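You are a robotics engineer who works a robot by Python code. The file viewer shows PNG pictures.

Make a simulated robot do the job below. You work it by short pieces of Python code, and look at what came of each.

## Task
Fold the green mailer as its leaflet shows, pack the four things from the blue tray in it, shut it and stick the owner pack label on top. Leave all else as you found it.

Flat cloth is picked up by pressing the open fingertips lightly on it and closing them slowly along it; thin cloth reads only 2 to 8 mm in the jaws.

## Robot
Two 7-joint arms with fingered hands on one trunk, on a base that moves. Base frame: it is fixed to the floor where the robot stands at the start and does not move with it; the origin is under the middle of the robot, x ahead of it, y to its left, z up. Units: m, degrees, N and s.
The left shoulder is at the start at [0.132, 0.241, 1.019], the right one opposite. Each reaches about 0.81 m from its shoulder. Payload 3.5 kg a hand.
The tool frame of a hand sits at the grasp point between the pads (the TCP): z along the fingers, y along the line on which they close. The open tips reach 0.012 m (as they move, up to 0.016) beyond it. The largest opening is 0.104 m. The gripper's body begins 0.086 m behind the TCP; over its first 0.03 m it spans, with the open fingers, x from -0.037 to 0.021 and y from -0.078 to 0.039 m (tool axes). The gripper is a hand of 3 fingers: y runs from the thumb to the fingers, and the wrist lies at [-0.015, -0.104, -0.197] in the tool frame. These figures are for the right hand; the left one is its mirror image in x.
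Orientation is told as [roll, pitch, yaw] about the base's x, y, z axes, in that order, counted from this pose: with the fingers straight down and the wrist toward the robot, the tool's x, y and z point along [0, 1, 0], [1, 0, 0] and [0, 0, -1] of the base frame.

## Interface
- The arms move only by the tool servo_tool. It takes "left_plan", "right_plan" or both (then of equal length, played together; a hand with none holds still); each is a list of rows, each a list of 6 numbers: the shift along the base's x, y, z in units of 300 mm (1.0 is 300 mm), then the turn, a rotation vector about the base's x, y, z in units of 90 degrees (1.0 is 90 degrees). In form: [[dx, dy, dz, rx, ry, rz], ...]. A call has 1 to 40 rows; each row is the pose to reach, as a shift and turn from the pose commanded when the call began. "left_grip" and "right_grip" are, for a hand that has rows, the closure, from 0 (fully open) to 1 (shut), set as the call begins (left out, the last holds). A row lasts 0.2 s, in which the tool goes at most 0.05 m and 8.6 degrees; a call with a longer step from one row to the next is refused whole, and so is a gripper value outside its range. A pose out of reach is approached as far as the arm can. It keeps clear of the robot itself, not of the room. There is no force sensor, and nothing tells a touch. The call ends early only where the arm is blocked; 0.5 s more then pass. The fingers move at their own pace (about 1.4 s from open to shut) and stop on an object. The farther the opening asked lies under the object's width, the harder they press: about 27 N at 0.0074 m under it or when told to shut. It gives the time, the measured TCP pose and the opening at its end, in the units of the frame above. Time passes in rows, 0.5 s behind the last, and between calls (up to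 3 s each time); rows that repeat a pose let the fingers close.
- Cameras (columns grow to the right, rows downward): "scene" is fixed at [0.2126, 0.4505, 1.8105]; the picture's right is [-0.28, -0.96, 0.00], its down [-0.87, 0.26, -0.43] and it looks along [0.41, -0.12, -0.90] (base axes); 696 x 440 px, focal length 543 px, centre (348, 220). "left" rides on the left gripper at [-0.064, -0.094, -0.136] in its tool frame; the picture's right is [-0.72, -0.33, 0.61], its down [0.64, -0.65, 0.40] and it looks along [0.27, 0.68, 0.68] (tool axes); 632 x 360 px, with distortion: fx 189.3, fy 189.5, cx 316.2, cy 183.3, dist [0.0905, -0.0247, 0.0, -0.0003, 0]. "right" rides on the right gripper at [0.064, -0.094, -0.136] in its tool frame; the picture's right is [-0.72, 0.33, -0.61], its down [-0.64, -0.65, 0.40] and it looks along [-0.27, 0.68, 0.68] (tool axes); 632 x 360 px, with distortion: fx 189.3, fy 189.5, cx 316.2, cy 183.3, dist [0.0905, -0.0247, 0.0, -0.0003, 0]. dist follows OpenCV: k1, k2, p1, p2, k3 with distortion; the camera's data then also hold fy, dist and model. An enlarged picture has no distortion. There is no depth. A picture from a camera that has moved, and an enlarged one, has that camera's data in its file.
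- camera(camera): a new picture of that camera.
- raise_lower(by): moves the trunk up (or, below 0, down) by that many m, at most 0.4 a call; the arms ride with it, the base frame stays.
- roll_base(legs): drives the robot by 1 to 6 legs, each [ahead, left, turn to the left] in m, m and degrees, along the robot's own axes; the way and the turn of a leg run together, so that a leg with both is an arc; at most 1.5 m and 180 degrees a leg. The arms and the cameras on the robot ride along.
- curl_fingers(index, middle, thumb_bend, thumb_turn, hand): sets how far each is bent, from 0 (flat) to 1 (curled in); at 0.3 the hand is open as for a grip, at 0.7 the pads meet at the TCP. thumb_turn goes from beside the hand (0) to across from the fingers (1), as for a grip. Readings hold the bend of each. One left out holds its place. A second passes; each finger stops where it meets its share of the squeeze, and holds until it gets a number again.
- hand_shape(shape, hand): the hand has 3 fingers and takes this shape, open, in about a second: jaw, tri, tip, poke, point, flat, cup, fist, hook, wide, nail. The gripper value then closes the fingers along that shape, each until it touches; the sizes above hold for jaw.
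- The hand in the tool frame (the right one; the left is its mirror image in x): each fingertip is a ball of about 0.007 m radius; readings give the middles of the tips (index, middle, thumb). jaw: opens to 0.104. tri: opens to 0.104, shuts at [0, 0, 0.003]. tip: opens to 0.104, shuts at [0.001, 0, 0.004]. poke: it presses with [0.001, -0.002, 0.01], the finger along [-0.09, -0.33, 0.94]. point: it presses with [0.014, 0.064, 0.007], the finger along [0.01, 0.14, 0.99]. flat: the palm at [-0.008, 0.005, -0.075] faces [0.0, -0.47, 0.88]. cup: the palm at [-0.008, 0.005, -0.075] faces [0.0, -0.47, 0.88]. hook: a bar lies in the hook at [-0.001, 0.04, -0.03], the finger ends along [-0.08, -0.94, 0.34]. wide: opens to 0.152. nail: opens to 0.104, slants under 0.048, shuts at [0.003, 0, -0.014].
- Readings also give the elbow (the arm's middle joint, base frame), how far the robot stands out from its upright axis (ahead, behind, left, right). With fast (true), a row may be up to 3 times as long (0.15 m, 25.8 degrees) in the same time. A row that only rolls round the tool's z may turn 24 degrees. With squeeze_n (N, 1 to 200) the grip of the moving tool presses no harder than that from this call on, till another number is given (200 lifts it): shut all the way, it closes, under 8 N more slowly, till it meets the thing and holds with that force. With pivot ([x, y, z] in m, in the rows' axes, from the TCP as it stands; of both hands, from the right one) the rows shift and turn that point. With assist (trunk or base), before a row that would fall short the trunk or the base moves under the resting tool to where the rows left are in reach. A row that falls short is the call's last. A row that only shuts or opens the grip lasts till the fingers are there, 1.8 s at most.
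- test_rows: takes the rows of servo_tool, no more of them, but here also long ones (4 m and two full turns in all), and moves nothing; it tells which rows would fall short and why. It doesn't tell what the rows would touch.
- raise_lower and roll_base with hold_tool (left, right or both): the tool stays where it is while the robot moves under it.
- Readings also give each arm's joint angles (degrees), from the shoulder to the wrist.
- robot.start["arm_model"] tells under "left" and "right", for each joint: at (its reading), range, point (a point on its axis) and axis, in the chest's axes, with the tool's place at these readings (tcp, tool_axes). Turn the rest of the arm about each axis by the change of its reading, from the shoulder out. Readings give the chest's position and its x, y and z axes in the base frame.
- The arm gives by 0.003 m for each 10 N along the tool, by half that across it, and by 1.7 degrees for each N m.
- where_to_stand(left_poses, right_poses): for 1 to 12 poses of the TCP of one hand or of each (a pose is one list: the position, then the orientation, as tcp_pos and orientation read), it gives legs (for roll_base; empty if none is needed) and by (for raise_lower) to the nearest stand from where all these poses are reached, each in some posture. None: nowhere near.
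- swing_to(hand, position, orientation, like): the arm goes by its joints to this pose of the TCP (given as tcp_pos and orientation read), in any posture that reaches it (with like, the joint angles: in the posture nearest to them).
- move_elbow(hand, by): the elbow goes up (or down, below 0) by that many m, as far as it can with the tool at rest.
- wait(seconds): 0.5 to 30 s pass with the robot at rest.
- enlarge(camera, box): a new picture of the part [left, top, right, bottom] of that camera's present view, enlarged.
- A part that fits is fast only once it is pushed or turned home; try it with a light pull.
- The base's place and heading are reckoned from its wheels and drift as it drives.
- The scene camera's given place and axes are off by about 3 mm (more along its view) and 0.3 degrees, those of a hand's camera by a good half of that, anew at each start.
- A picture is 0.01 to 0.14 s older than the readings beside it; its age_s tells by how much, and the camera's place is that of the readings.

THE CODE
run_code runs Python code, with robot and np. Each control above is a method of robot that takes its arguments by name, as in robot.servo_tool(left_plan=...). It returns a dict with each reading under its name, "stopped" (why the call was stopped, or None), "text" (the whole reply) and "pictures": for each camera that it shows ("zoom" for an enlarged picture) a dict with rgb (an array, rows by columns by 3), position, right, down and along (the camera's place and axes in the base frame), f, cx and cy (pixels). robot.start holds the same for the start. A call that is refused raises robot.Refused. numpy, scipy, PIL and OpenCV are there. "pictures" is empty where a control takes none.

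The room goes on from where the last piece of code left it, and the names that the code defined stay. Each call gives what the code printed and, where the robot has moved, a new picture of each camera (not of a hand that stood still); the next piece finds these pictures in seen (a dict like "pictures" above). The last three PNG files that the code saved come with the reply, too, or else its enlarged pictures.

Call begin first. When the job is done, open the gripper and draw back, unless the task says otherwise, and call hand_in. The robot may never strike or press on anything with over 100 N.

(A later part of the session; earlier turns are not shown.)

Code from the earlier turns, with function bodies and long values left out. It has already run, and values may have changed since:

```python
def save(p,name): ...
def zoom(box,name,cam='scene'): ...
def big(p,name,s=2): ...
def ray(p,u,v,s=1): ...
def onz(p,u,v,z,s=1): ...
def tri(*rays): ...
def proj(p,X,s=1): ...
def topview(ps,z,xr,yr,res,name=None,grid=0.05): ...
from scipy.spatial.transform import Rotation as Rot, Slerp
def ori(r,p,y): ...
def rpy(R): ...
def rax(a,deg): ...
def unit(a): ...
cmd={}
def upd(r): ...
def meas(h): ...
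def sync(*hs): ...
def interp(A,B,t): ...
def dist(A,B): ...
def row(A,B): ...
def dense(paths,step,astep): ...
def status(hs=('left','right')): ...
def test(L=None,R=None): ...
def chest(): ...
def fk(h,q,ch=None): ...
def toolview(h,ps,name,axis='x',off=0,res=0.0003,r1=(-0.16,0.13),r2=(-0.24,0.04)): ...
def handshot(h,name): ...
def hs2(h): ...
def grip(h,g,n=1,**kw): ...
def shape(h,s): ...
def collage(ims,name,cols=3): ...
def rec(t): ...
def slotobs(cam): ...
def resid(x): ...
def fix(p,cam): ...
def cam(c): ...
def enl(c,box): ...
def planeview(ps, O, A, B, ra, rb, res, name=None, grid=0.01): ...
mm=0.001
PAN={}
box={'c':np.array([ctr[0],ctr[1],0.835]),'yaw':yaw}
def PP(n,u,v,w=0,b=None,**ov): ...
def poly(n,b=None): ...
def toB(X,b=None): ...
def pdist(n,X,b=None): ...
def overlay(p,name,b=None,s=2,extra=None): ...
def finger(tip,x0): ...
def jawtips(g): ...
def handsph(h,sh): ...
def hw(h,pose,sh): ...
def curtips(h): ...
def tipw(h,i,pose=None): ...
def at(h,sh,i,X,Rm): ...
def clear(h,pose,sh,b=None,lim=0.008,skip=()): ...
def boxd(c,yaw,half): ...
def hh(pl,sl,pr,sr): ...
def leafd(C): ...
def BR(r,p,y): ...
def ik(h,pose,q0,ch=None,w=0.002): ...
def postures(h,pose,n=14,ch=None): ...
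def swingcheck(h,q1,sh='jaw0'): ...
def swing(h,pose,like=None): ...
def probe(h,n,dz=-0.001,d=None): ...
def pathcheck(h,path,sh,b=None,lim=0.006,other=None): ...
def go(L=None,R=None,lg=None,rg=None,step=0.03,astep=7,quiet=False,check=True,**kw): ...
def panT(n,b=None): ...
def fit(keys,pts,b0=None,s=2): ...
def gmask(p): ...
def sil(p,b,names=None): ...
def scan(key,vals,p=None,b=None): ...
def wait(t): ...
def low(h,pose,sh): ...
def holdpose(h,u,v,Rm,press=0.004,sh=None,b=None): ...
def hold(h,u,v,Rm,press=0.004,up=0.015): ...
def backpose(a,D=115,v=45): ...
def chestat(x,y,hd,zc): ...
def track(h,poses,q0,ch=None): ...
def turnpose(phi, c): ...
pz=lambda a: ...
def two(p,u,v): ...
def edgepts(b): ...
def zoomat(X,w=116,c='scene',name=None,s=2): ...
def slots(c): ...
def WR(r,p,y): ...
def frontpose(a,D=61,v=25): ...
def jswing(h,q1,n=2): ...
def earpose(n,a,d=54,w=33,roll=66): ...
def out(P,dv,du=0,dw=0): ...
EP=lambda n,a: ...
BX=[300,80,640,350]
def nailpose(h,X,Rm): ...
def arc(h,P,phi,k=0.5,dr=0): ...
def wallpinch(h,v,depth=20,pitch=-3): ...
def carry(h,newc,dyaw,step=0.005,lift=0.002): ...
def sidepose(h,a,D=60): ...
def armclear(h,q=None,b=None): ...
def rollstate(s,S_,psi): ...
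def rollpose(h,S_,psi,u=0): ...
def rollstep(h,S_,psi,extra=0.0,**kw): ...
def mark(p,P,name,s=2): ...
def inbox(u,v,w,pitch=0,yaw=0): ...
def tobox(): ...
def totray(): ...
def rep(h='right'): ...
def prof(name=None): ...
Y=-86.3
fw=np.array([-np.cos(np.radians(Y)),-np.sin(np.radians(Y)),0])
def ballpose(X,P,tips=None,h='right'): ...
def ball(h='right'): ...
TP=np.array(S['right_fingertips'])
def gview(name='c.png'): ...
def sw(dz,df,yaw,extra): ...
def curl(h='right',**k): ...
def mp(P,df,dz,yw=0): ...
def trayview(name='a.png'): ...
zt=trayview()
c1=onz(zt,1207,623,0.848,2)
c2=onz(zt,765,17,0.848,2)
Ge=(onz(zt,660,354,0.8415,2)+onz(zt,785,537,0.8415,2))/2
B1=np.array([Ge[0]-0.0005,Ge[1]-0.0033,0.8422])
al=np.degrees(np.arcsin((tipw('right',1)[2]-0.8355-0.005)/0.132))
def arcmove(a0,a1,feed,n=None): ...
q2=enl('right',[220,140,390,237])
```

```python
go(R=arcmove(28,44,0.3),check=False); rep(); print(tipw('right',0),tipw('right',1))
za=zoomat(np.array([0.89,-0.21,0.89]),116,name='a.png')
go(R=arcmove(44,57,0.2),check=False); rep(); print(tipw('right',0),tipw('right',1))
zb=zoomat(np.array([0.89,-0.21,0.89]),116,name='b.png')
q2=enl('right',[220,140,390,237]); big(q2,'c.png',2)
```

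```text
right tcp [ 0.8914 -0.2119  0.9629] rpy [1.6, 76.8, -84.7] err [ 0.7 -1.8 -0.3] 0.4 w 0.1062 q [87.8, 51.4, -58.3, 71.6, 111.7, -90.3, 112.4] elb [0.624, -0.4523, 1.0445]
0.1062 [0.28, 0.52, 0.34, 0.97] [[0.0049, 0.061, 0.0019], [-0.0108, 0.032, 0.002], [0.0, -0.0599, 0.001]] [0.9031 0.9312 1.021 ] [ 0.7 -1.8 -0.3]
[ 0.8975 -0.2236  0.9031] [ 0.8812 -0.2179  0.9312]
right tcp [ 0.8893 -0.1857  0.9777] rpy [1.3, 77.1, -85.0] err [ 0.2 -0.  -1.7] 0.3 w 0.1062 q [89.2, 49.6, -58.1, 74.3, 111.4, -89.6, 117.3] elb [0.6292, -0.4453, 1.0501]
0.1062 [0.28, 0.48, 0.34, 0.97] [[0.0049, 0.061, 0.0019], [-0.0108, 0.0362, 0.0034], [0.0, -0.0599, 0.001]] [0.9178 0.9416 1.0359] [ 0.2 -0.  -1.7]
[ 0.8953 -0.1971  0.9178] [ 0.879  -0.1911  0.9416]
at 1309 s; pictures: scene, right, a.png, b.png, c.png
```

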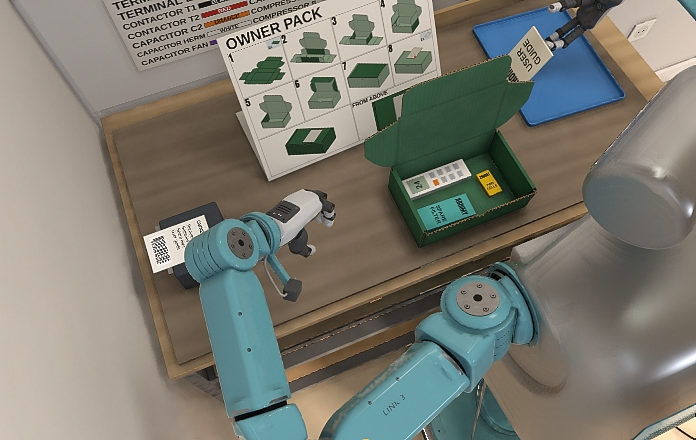

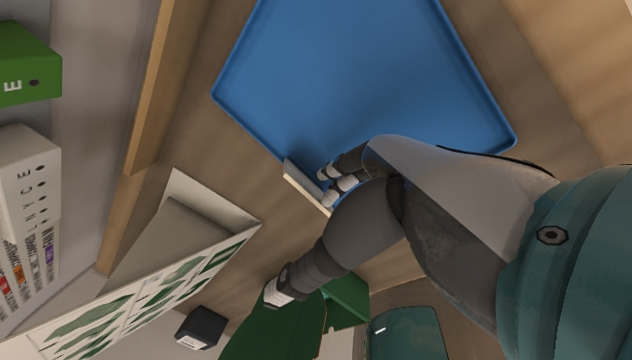

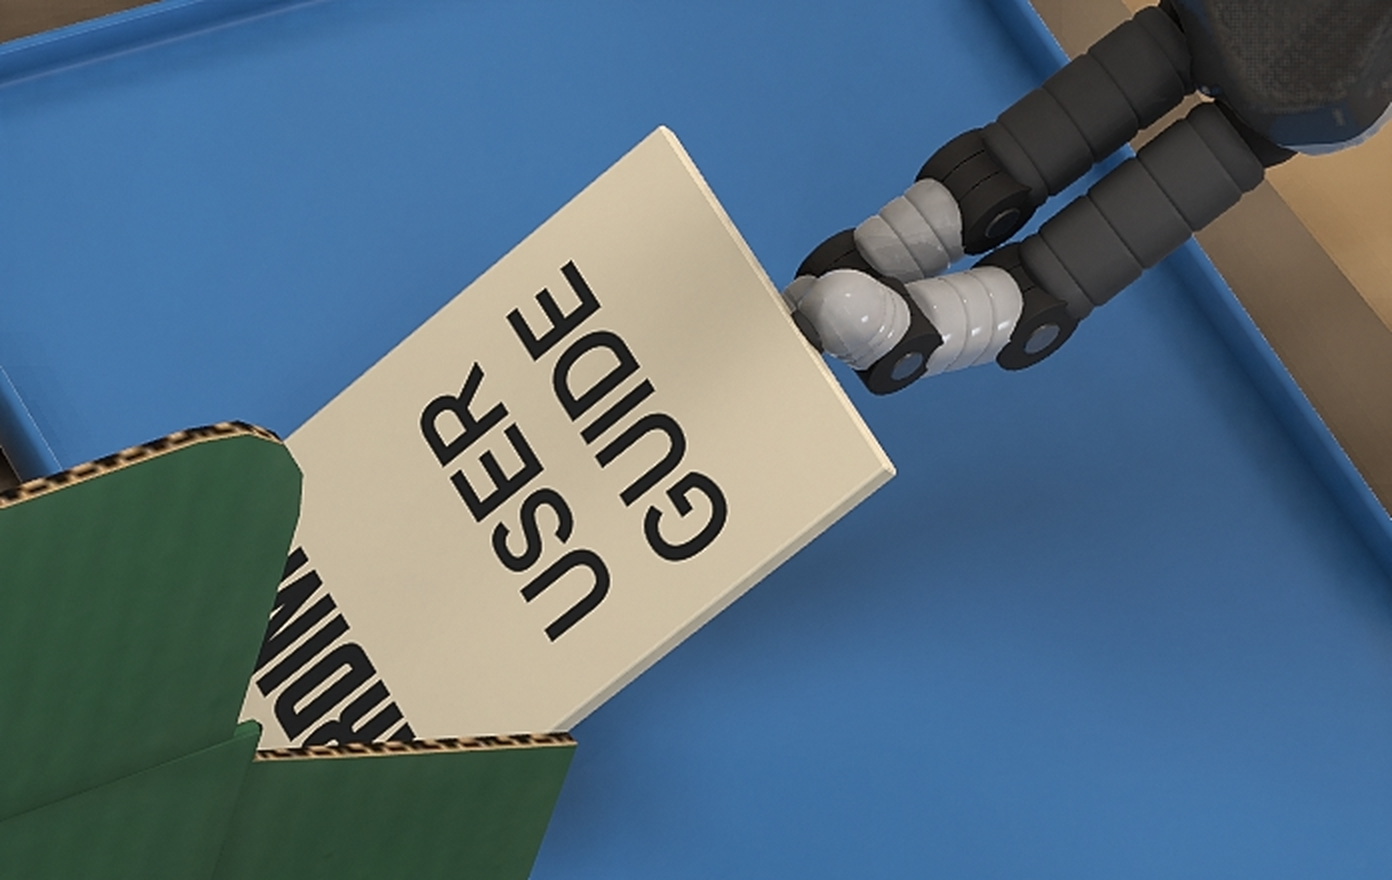

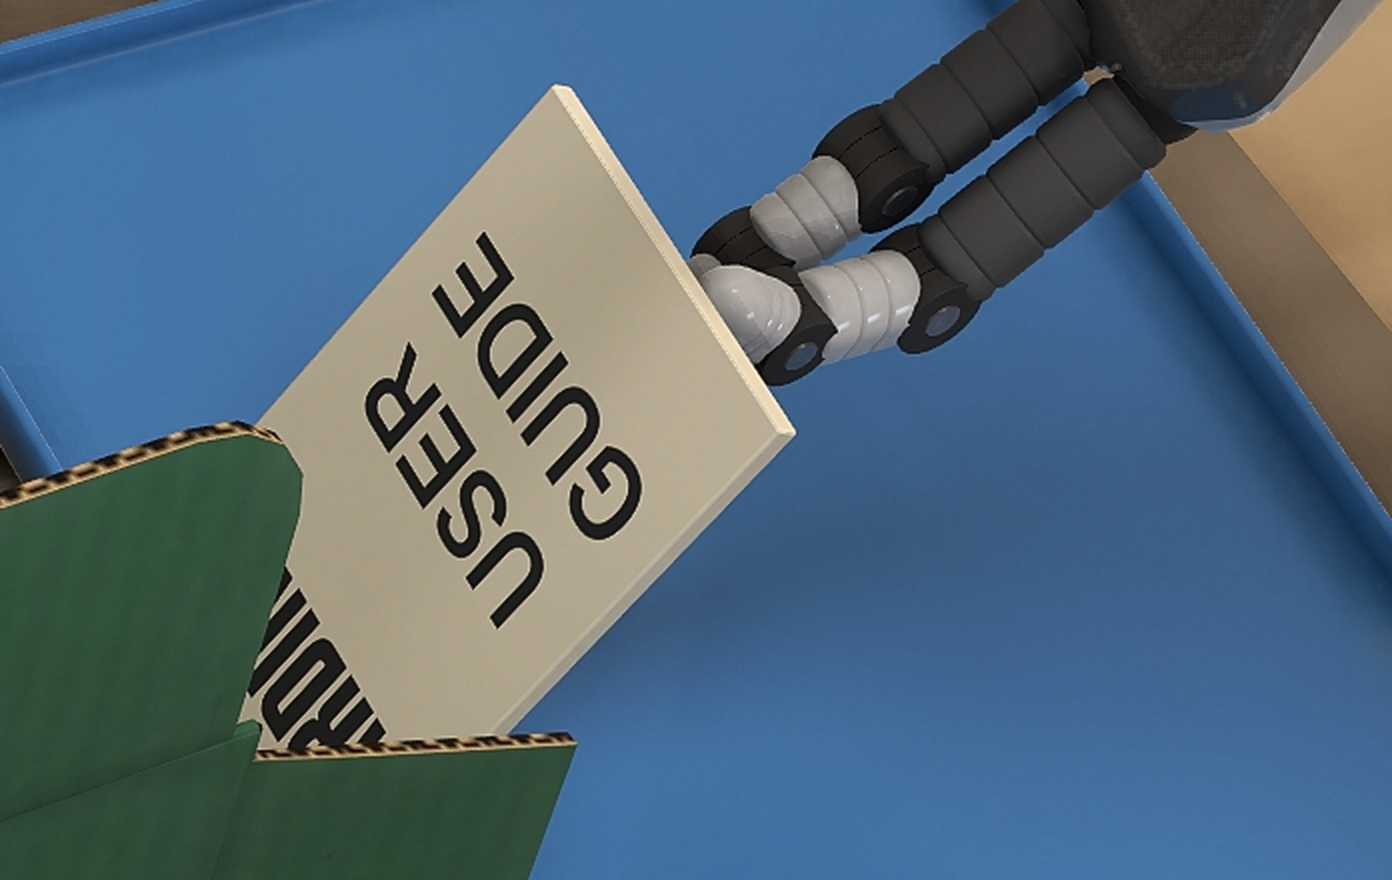

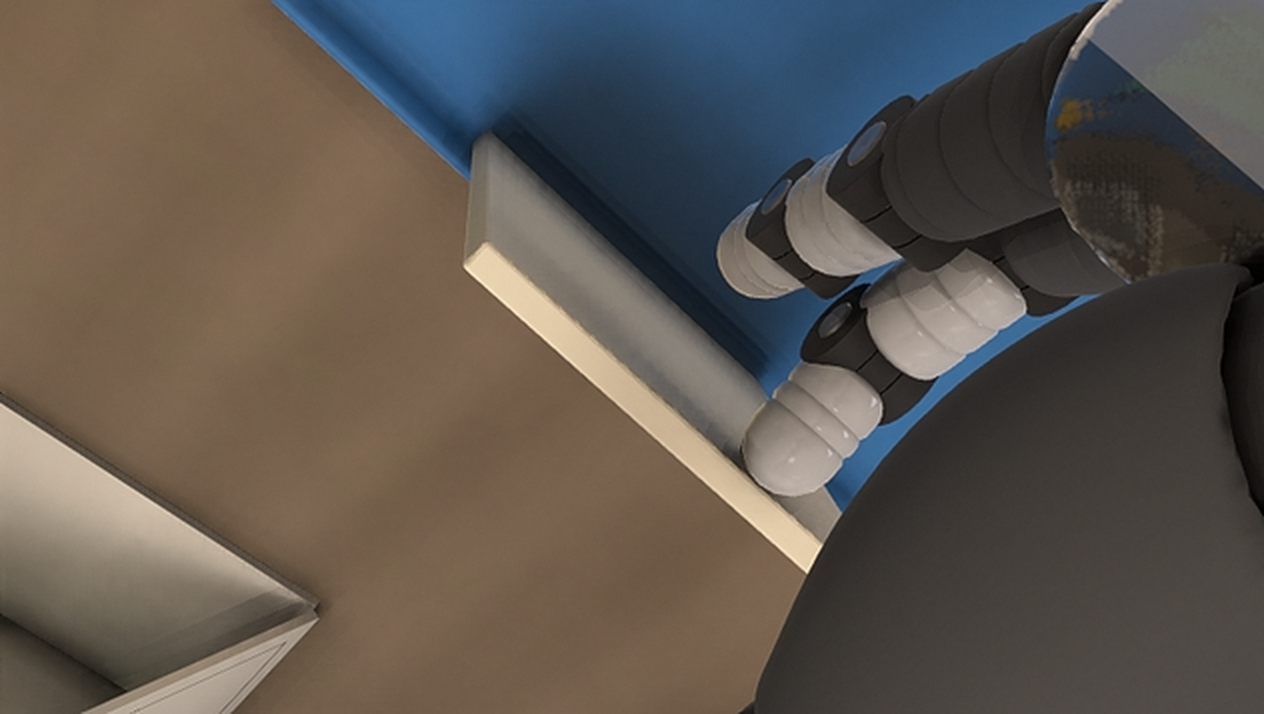

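```python
K1,e=tri(ray(zb,569,87,2),ray(q2,486,243,2)); print(K1,e)
K0=onz(q2,489,133,0.8362,2); print(K0,np.linalg.norm(K1-K0))
al=np.degrees(np.arctan2(K1[2]-K0[2],np.linalg.norm((K1-K0)[:2]))); print(al)
lat=np.array([fw[1],-fw[0],0]); Q=K0-lat*0.042; print(Q)
def gfr(a):
    r=np.radians(a); return -fw*np.cos(r)+np.array([0,0,np.sin(r)]), fw*np.sin(r)+np.array([0,0,np.cos(r)])
er,en=gfr(al)
for i in range(3): d=tipw('right',i)-Q; print(i,np.round([d@er*1000,d@en*1000,d@lat*1000],1))
go(R=(cmd['right'][0]-er*0.018,cmd['right'][1]),step=0.004,check=False,quiet=True)
for i in range(3): d=tipw('right',i)-Q; print(i,np.round([d@er*1000,d@en*1000,d@lat*1000],1))
zb=zoomat(np.array([0.89,-0.21,0.89]),116,name='b.png')
q2=enl('right',[220,140,390,237]); big(q2,'c.png',2)
```

```text
[ 0.9301 -0.1826  0.948 ] [0.0004, 0.0004]
[ 0.9271 -0.1252  0.8362] 0.12568501771638046
62.80472893790192
[ 0.8852 -0.1279  0.8362]
0 [104.5 -24.7   5.6]
1 [122.4  -7.6 -10.2]
2 [197.5  52.5   0.1]
0 [ 86.3 -25.9   5.2]
1 [104.3  -8.9 -10.6]
2 [179.4  51.2  -0.3]
at 1310 s; pictures: scene, right, b.png, c.png
```

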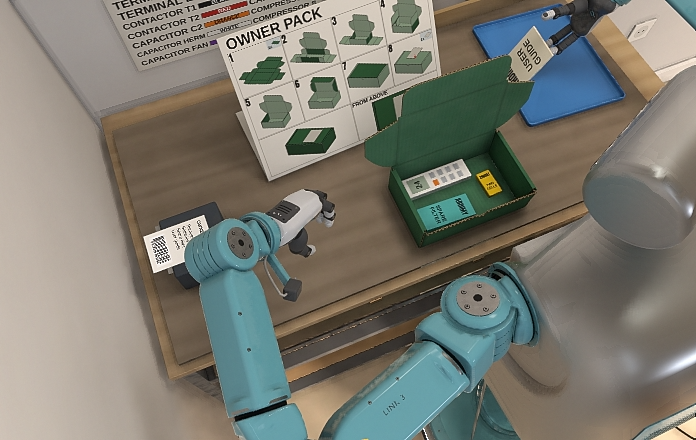

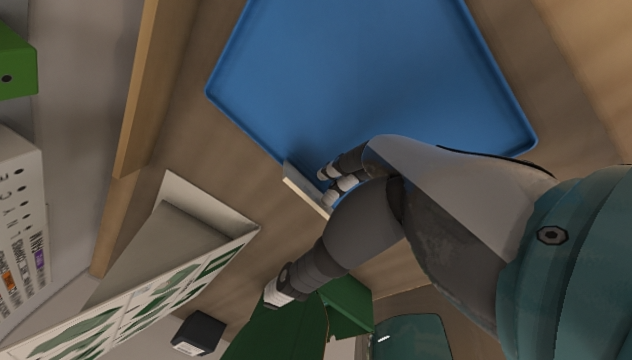

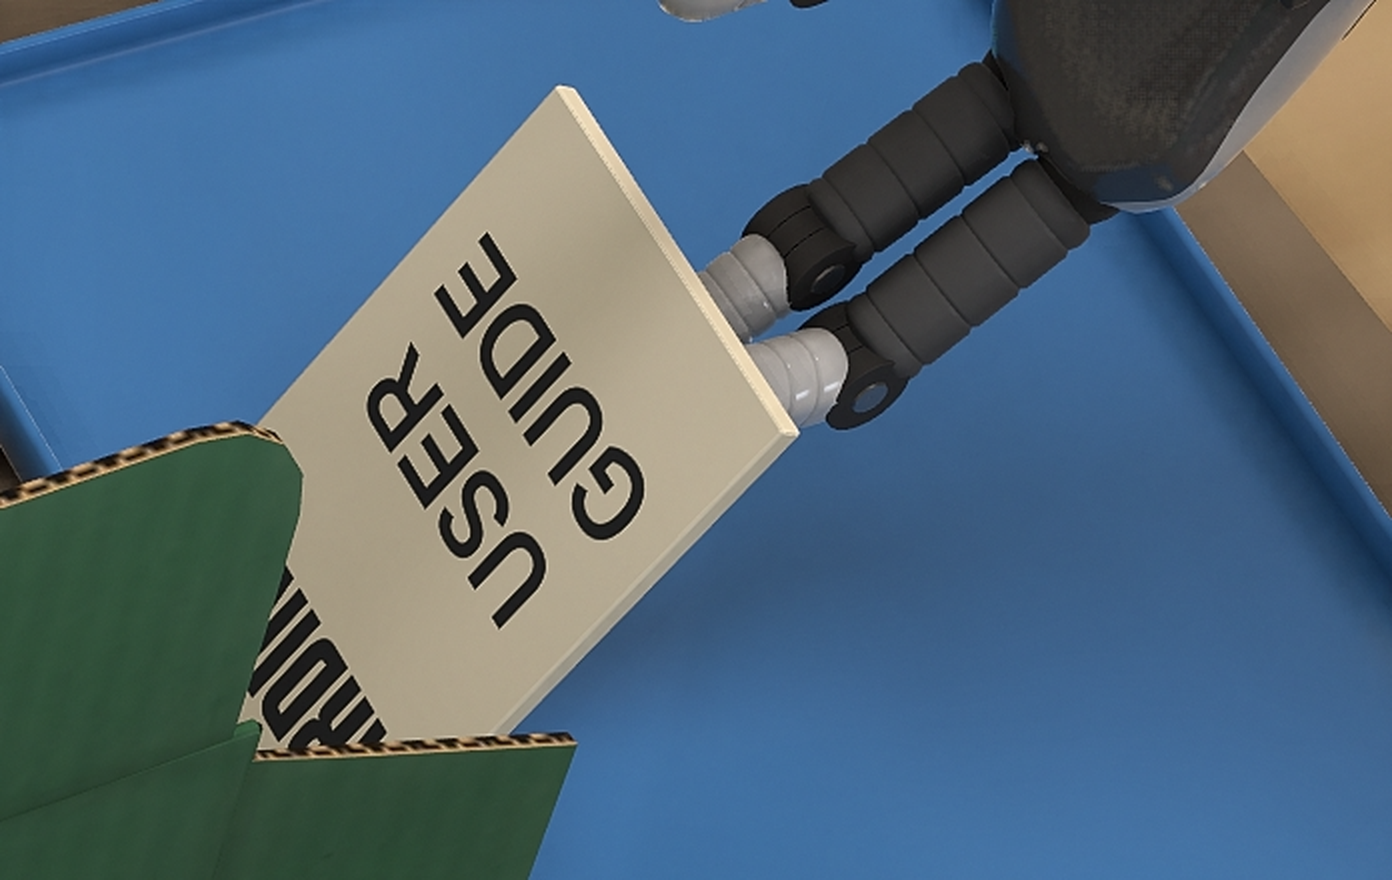

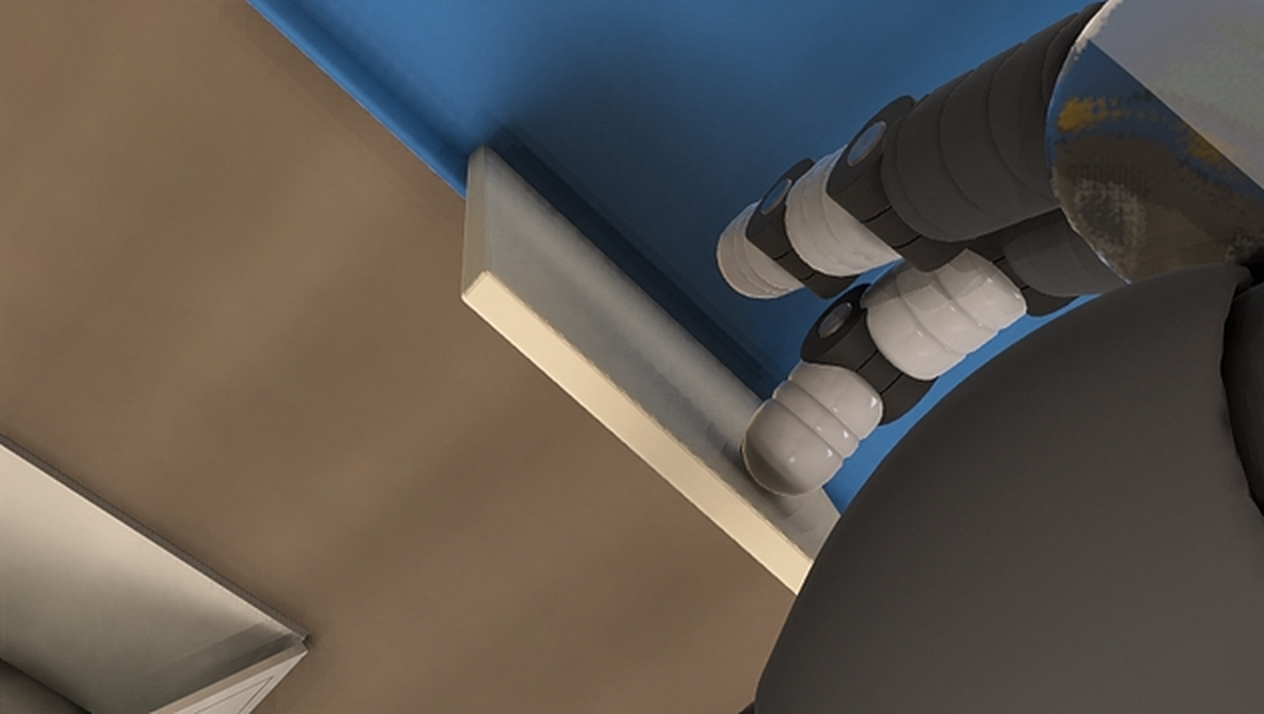

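```python
tm=np.array([-0.0108,0.035,0.0034]); Mc=cmd['right'][0]+cmd['right'][1]@tm; off=Mc-tipw('right',1); print(off)
def lean(a,P,r=101,l=-9):
    er,en=gfr(a); Rm=ori(0,P,Y); return (Q+(er*r-en*7.5+lat*l)*mm+off-Rm@tm,Rm)
path=[lean(62+(35-62)*t,77+(42-77)*t) for t in np.linspace(0,1,9)[1:]]
go(R=path,astep=4,step=0.015)
curl(index=0.48,thumb_bend=0.5); rep()
za=zoomat(np.array([0.89,-0.21,0.89]),116,name='a.png')
grip('right',0.75,n=4,squeeze_n=18); rep()
grip('right',1,n=6,squeeze_n=18); rep()
zb=zoomat(np.array([0.89,-0.21,0.89]),116,name='b.png')
q2=enl('right',[200,140,390,248]); big(q2,'c.png',2)
```

```text
[-0.      0.0013  0.0037]
right tcp [ 0.8907 -0.1899  0.9164] rpy [0.3, 41.9, -86.0] err [-0.3 -0.2 -1.2] 0.3 w 0.1062 q [98.8, 41.7, -73.4, 79.6, 87.7, -99.2, 129.5] elb [0.6561, -0.4089, 1.0765]
0.0567 [0.47, 0.48, 0.47, 0.97] [[0.0062, 0.0366, 0.0044], [-0.0108, 0.0362, 0.0034], [0.0033, -0.0349, 0.0039]] [0.8887 0.8896 0.9369] [-0.3 -0.2 -1.2]
0.0277 [0.6, 0.6, 0.59, 1.0] [[0.0069, 0.0199, 0.0041], [-0.0115, 0.0201, 0.0044], [-0.0003, -0.0222, 0.0029]] [0.9002 0.8997 0.9292] [-0.3 -0.1 -1.1]
0.0002 [0.7, 0.7, 0.7, 1.0] [[0.0068, 0.0071, 0.0044], [-0.0107, 0.0059, 0.0042], [0.0005, -0.0081, 0.0031]] [0.9087 0.9096 0.9198] [-0.4 -0.5 -0.9]
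at 1319 s; pictures: scene, right, a.png, b.png, c.png
```

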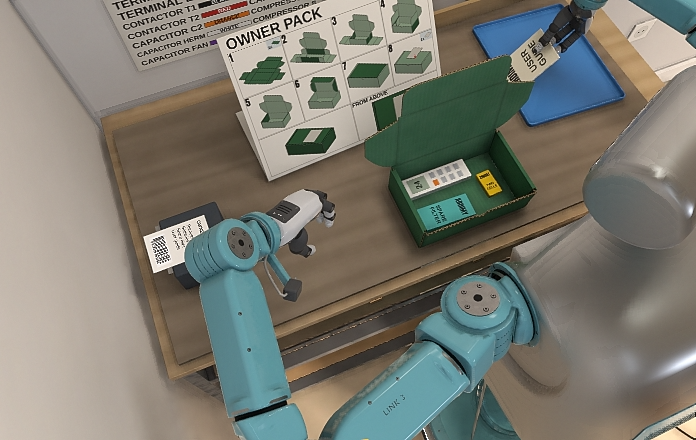

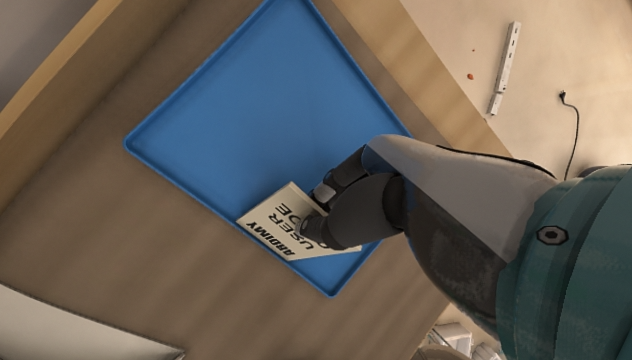

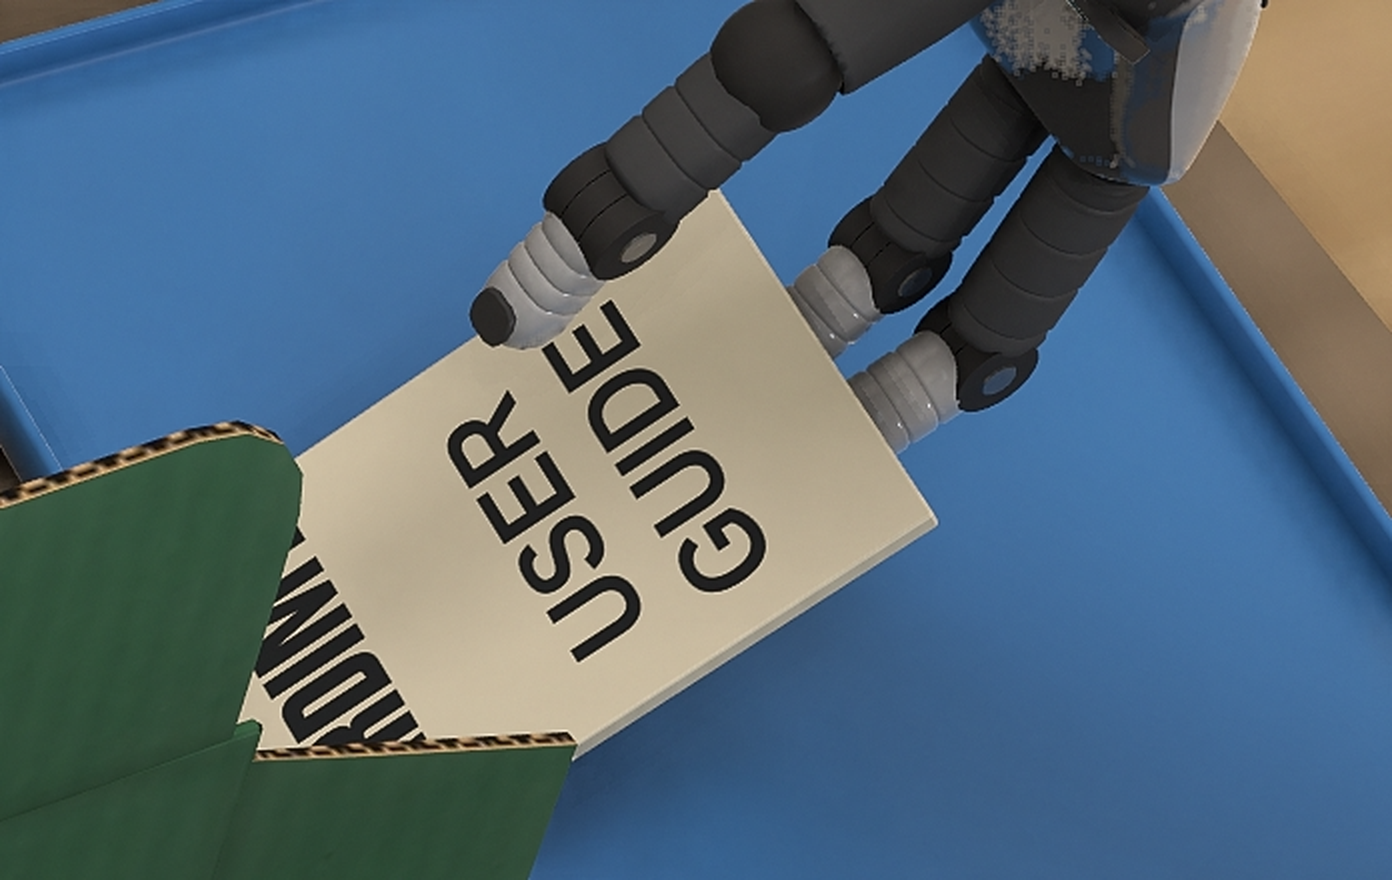

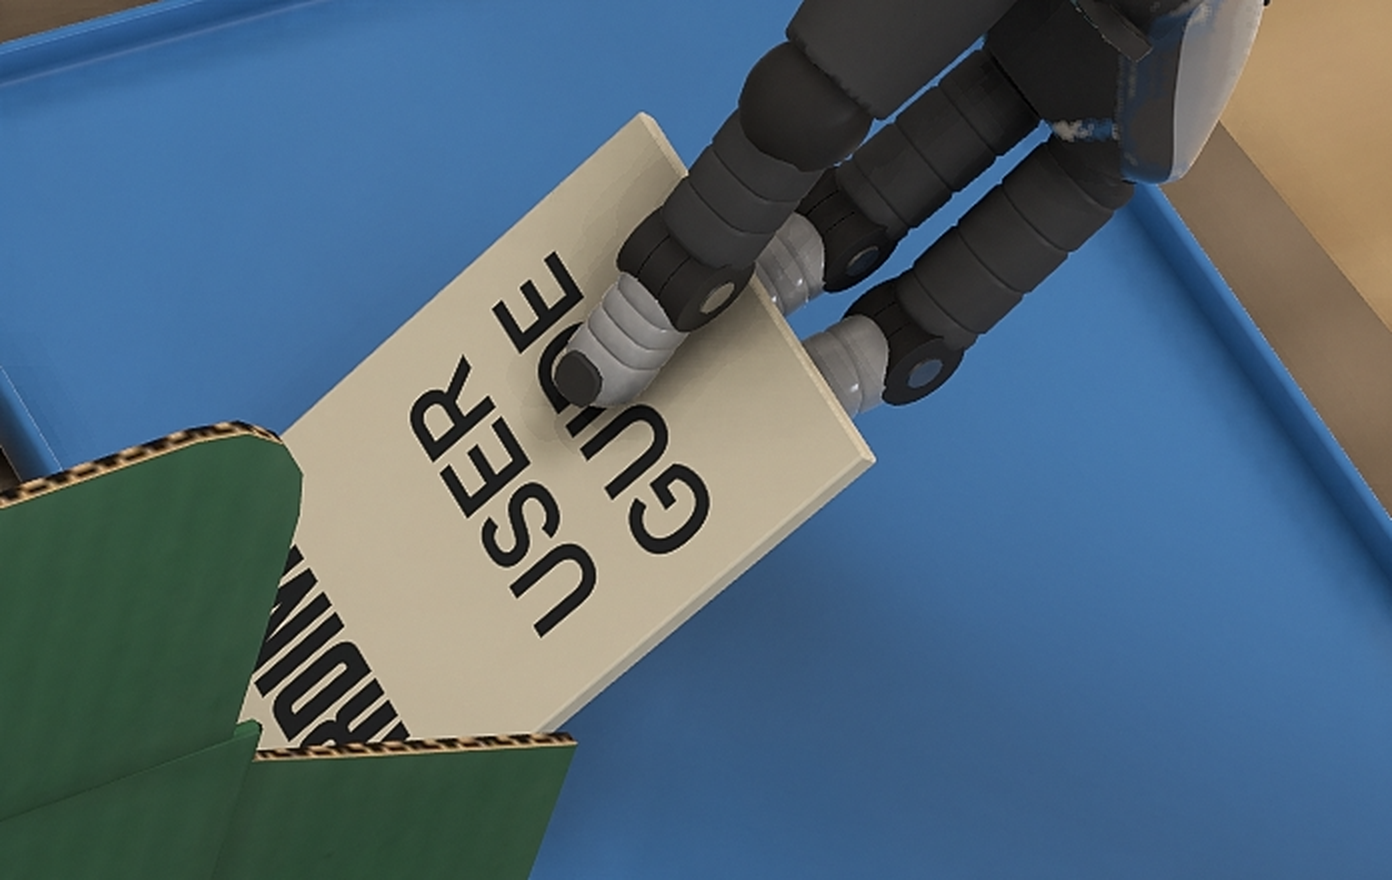

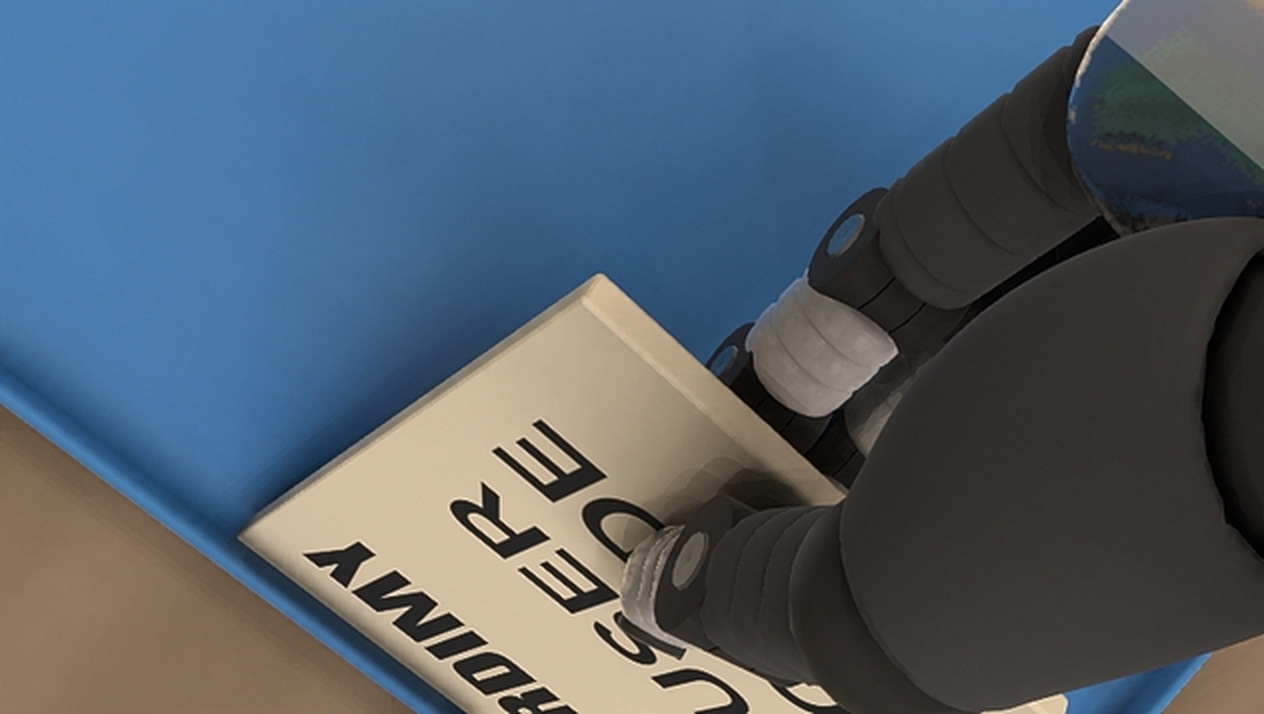

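```python
go(R=(cmd['right'][0]+[0,-0.012,0.02],cmd['right'][1]),step=0.006,quiet=True); rep()
go(R=(cmd['right'][0]+[-0.02,-0.03,0.04],cmd['right'][1]),step=0.012); rep()
zb=zoomat(cmd['right'][0]+cmd['right'][1][:,2]*0.04,130,name='b.png')
q2=enl('right',[200,140,400,280]); big(q2,'c.png',2)
```

```text
0.0002 [0.7, 0.7, 0.7, 1.0] [[0.0068, 0.0071, 0.0044], [-0.0102, 0.0064, 0.0038], [0.0015, -0.0078, 0.0032]] [0.9285 0.9294 0.9393] [-0.4 -0.2 -1.1]
right tcp [ 0.8713 -0.2327  0.9757] rpy [0.3, 41.9, -86.0] err [ 0.3 -1.  -1.9] 0.3 w 0.0002 q [104.8, 48.1, -71.6, 83.1, 92.4, -106.0, 128.1] elb [0.6415, -0.44, 1.1028]
0.0002 [0.7, 0.7, 0.7, 1.0] [[0.0068, 0.0071, 0.0044], [-0.0102, 0.0064, 0.0038], [0.0015, -0.0078, 0.0032]] [0.9677 0.9686 0.9785] [ 0.3 -1.  -1.9]
at 1322 s; pictures: scene, right, b.png, c.png
```

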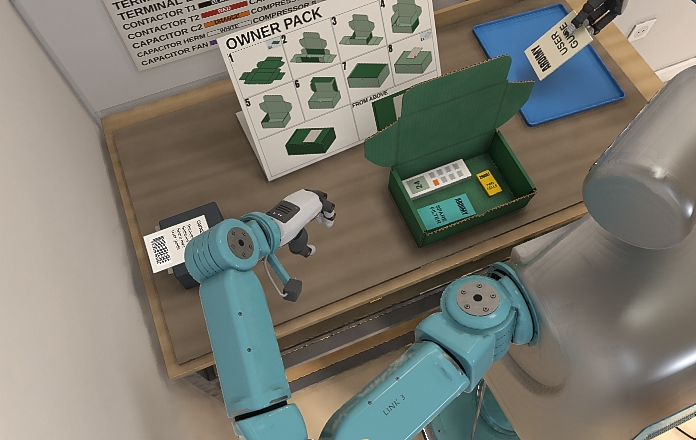

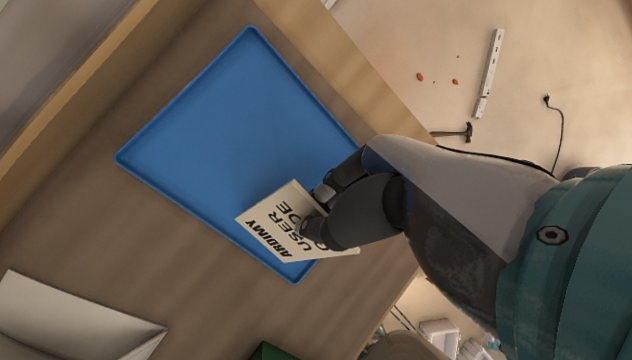

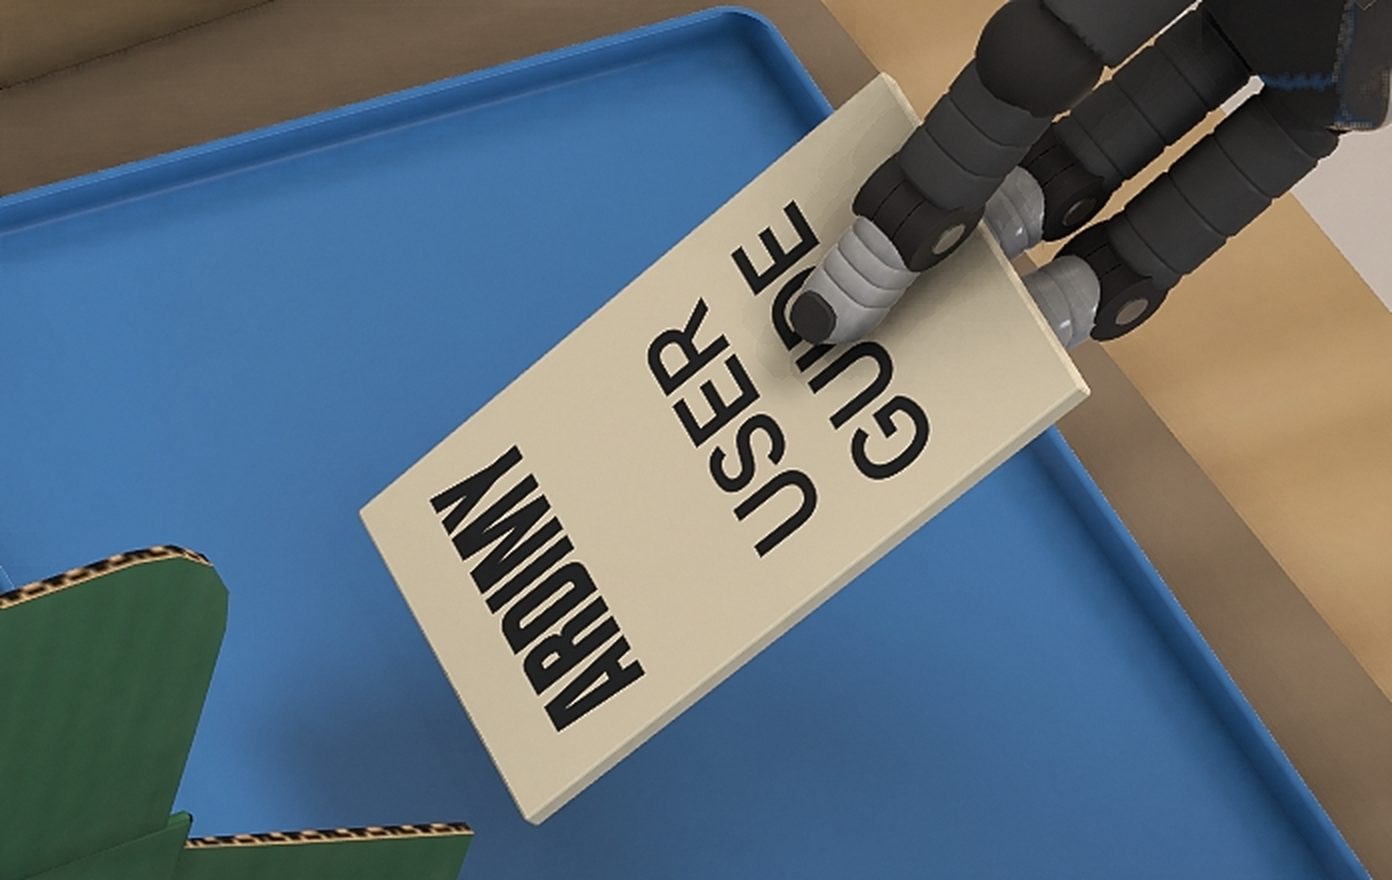

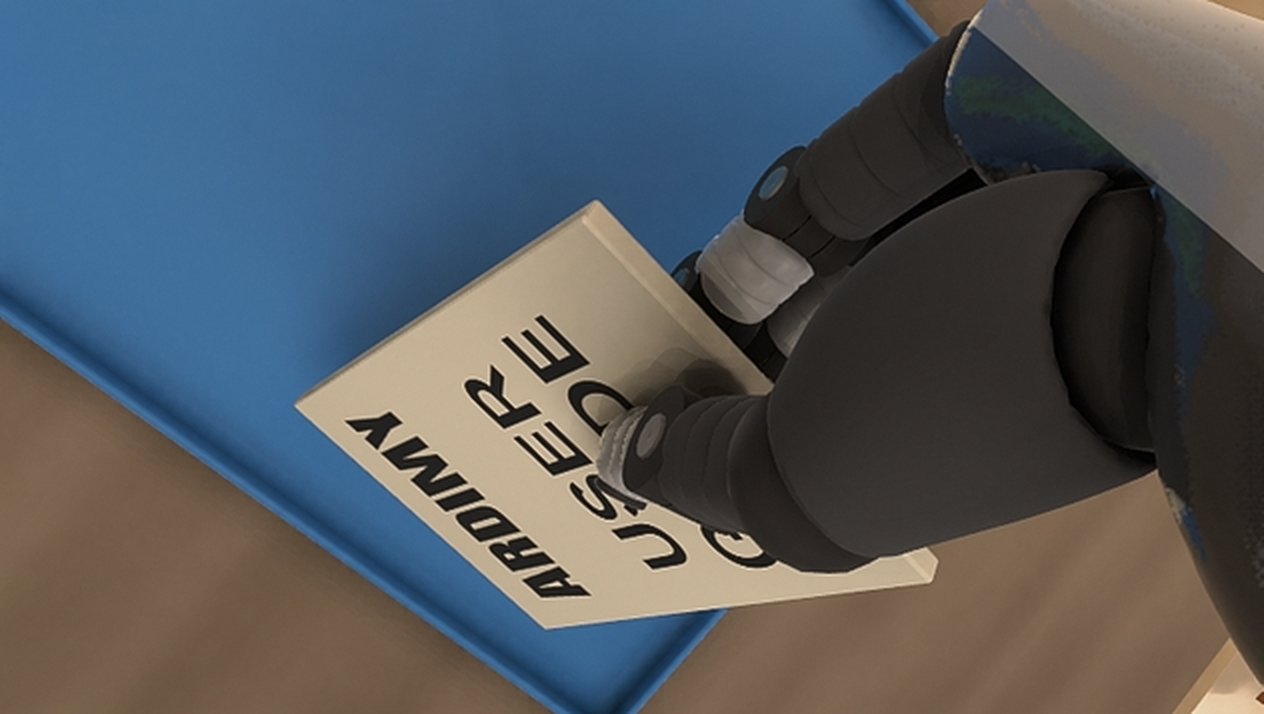

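```python
m=meas('right'); GT=[]
for a,b in [((360,513),(294,406)),((526,817),(544,628)),((1078,392),(926,583)),((881,73),(584,217))]:
    X_,e=tri(ray(zb,*a,2),ray(q2,*b,2)); GT.append(m[1].T@(X_-m[0])); print((GT[-1]*1000).round(1),e)
GT=np.array(GT)
ub=unit(PP('base',1,0)-PP('base',0,0)); vb=unit(PP('base',0,1)-PP('base',0,0)); print(ub,vb)
Yb=box['yaw']-180-90
def gplace(vfar,wfar,P,u=6,roll=9):
    Rm=Rot.from_rotvec(vb*np.radians(roll)*np.sign(np.cross(vb,[0,0,1])@ub)).as_matrix()@ori(0,P,Yb)
    far=(GT[0]+GT[1])/2+[0,0.0055,0]
    return (PP('base',u,vfar,wfar)-Rm@far,Rm)
for P in (45,55,62):
    T=gplace(-90,17,P); print(P,toB(T[0]) if False else '',T[0],clear('right',T,jawtips(1),lim=0.02))
    for dz in (0,0.1,0.16):
        ch=chestat(0,dz) if False else None
print(test(R=[(np.array([0.66,-0.2,1.08]),m[1]),gplace(-90,110,55),gplace(-90,17,55)]))
```

```text
[ 42.9   2.9 100.2] [0.0001, 0.0001]
[-40.7  -5.2 103.9] [0.0001, 0.0001]
[-47.2  -9.6 -19.5] [0.0002, 0.0002]
[ 37.5  -1.3 -24.2] [0.0008, 0.0008]
[-0.9942 -0.108   0.    ] [ 0.108  -0.9942  0.    ]
45  [0.621  0.1067 0.9254] {}
55  [0.6243 0.095  0.9124] {}
62  [0.6267 0.0883 0.9022] {}
every row is in reach
right fingertips at the last pose, as now bent (base frame): [[0.632, 0.095, 0.904], [0.616, 0.094, 0.902], [0.624, 0.102, 0.916]]
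at 1322 s; pictures: scene
```

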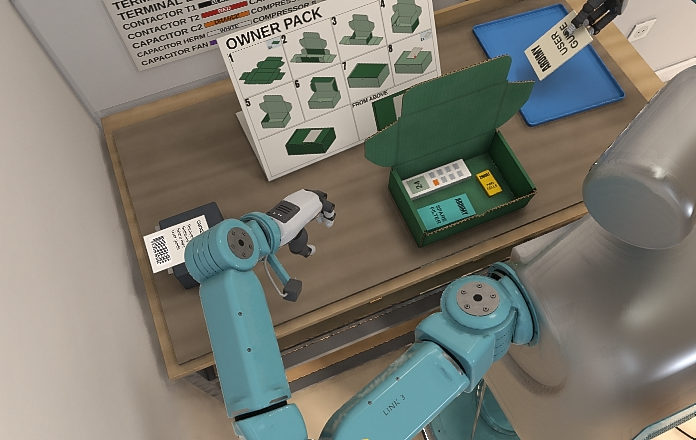

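```python
gz=unit((GT[0]+GT[1]-GT[2]-GT[3])); gx=unit(GT[0]+GT[3]-GT[1]-GT[2]); gx=unit(gx-gz*(gx@gz)); RG=np.c_[gx,np.cross(gz,gx),gz]
GF=(GT[0]+GT[1])/2+RG[:,1]*0.0055
def gplace(vfar,wfar,P,u=2,roll=5):
    Rg=Rot.from_rotvec(vb*np.radians(roll)*np.sign(np.cross(vb,[0,0,1])@ub)).as_matrix()@ori(0,P,Yb); Rm=Rg@RG.T
    return (PP('base',u,vfar,wfar)-Rm@GF,Rm)
upd(robot.raise_lower(by=0.1)); sync(); status()
T1=gplace(-85,115,55,u=10)
way=[(np.array([0.80,-0.25,1.07]),cmd['right'][1]),(np.array([0.64,-0.2,1.05]),T1[1]),T1]
pathcheck('right',way+[gplace(-88,15,62)],jawtips(1),lim=0.03)
for T in dense({'right':way+[gplace(-88,15,62)]},0.02,5)['right'][::3]:
    C=T[0]+GT@T[1].T; C=np.vstack([np.linspace(C[i],C[(i+1)%4],8) for i in range(4)]); print(min((round(float(pdist(n,C).min()*1000)),n) for n in PAN if n!='base'),end=' ')
go(R=way,step=0.025); rep(); print(armclear('right'))
zb=enl('scene',BX); big(zb,'b.png',2)
```

```text
left tcp [0.5611 0.3925 1.1299] rpy [-10.1, -10.0, -43.6] err [0. 0. 0.] 0.0 w 0.0353 q [76.7, 108.2, -53.3, 113.1, 140.5, -72.3, -40.3] elb [0.2245, 0.5063, 1.2331]
right tcp [ 0.8714 -0.2314  1.0749] rpy [0.8, 42.1, -85.8] err [0. 0. 0.] 0.0 w 0.0002 q [89.0, 37.7, -52.1, 71.2, 75.6, -114.8, 120.4] elb [0.6296, -0.3974, 1.1693]
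right clear: {('tuck', 'cam'): 19, ('Tp', 'mid'): 17, ('Ip', 'mid'): 16, ('eFp', 'palm'): 22, ('eFp', 'mid'): 22, ('Sp', 'idx'): 25, ('Sp', 'palm'): 21, ('Sp', 'mid'): 23, ('Tp', 'idx'): 18, ('Tp', 'palm'): 15, ('Ip', 'idx'): 18, ('Ip', 'palm'): 15, ('lid', 'cam'): 22, ('eBp', 'idx'): 24, ('eBp', 'palm'): 26, ('eBp', 'mid'): 26} 
(112, 'Wp') (107, 'Wp') (85, 'Wp') (62, 'Wp') (80, 'Wp') (69, 'Wp') (64, 'lid') (59, 'lid') (54, 'F') (48, 'Im') (21, 'Im') (20, 'Im') right tcp [0.6298 0.0882 1.0096] rpy [13.3, 55.5, -67.0] err [-1.1 -0.9  0.7] 0.6 w 0.0002 q [63.1, 6.8, -54.6, 119.7, 61.4, -110.4, 172.7] elb [0.6213, -0.246, 1.0287]
0.0002 [0.7, 0.71, 0.7, 1.0] [[0.0056, 0.0068, 0.0047], [-0.011, 0.0053, 0.0031], [-0.0004, -0.0084, 0.0031]] [1.0021 1.0021 1.0148] [-1.1 -0.9  0.7]
(117, 'tuck')
at 1328 s; pictures: scene, right, left, b.png
```

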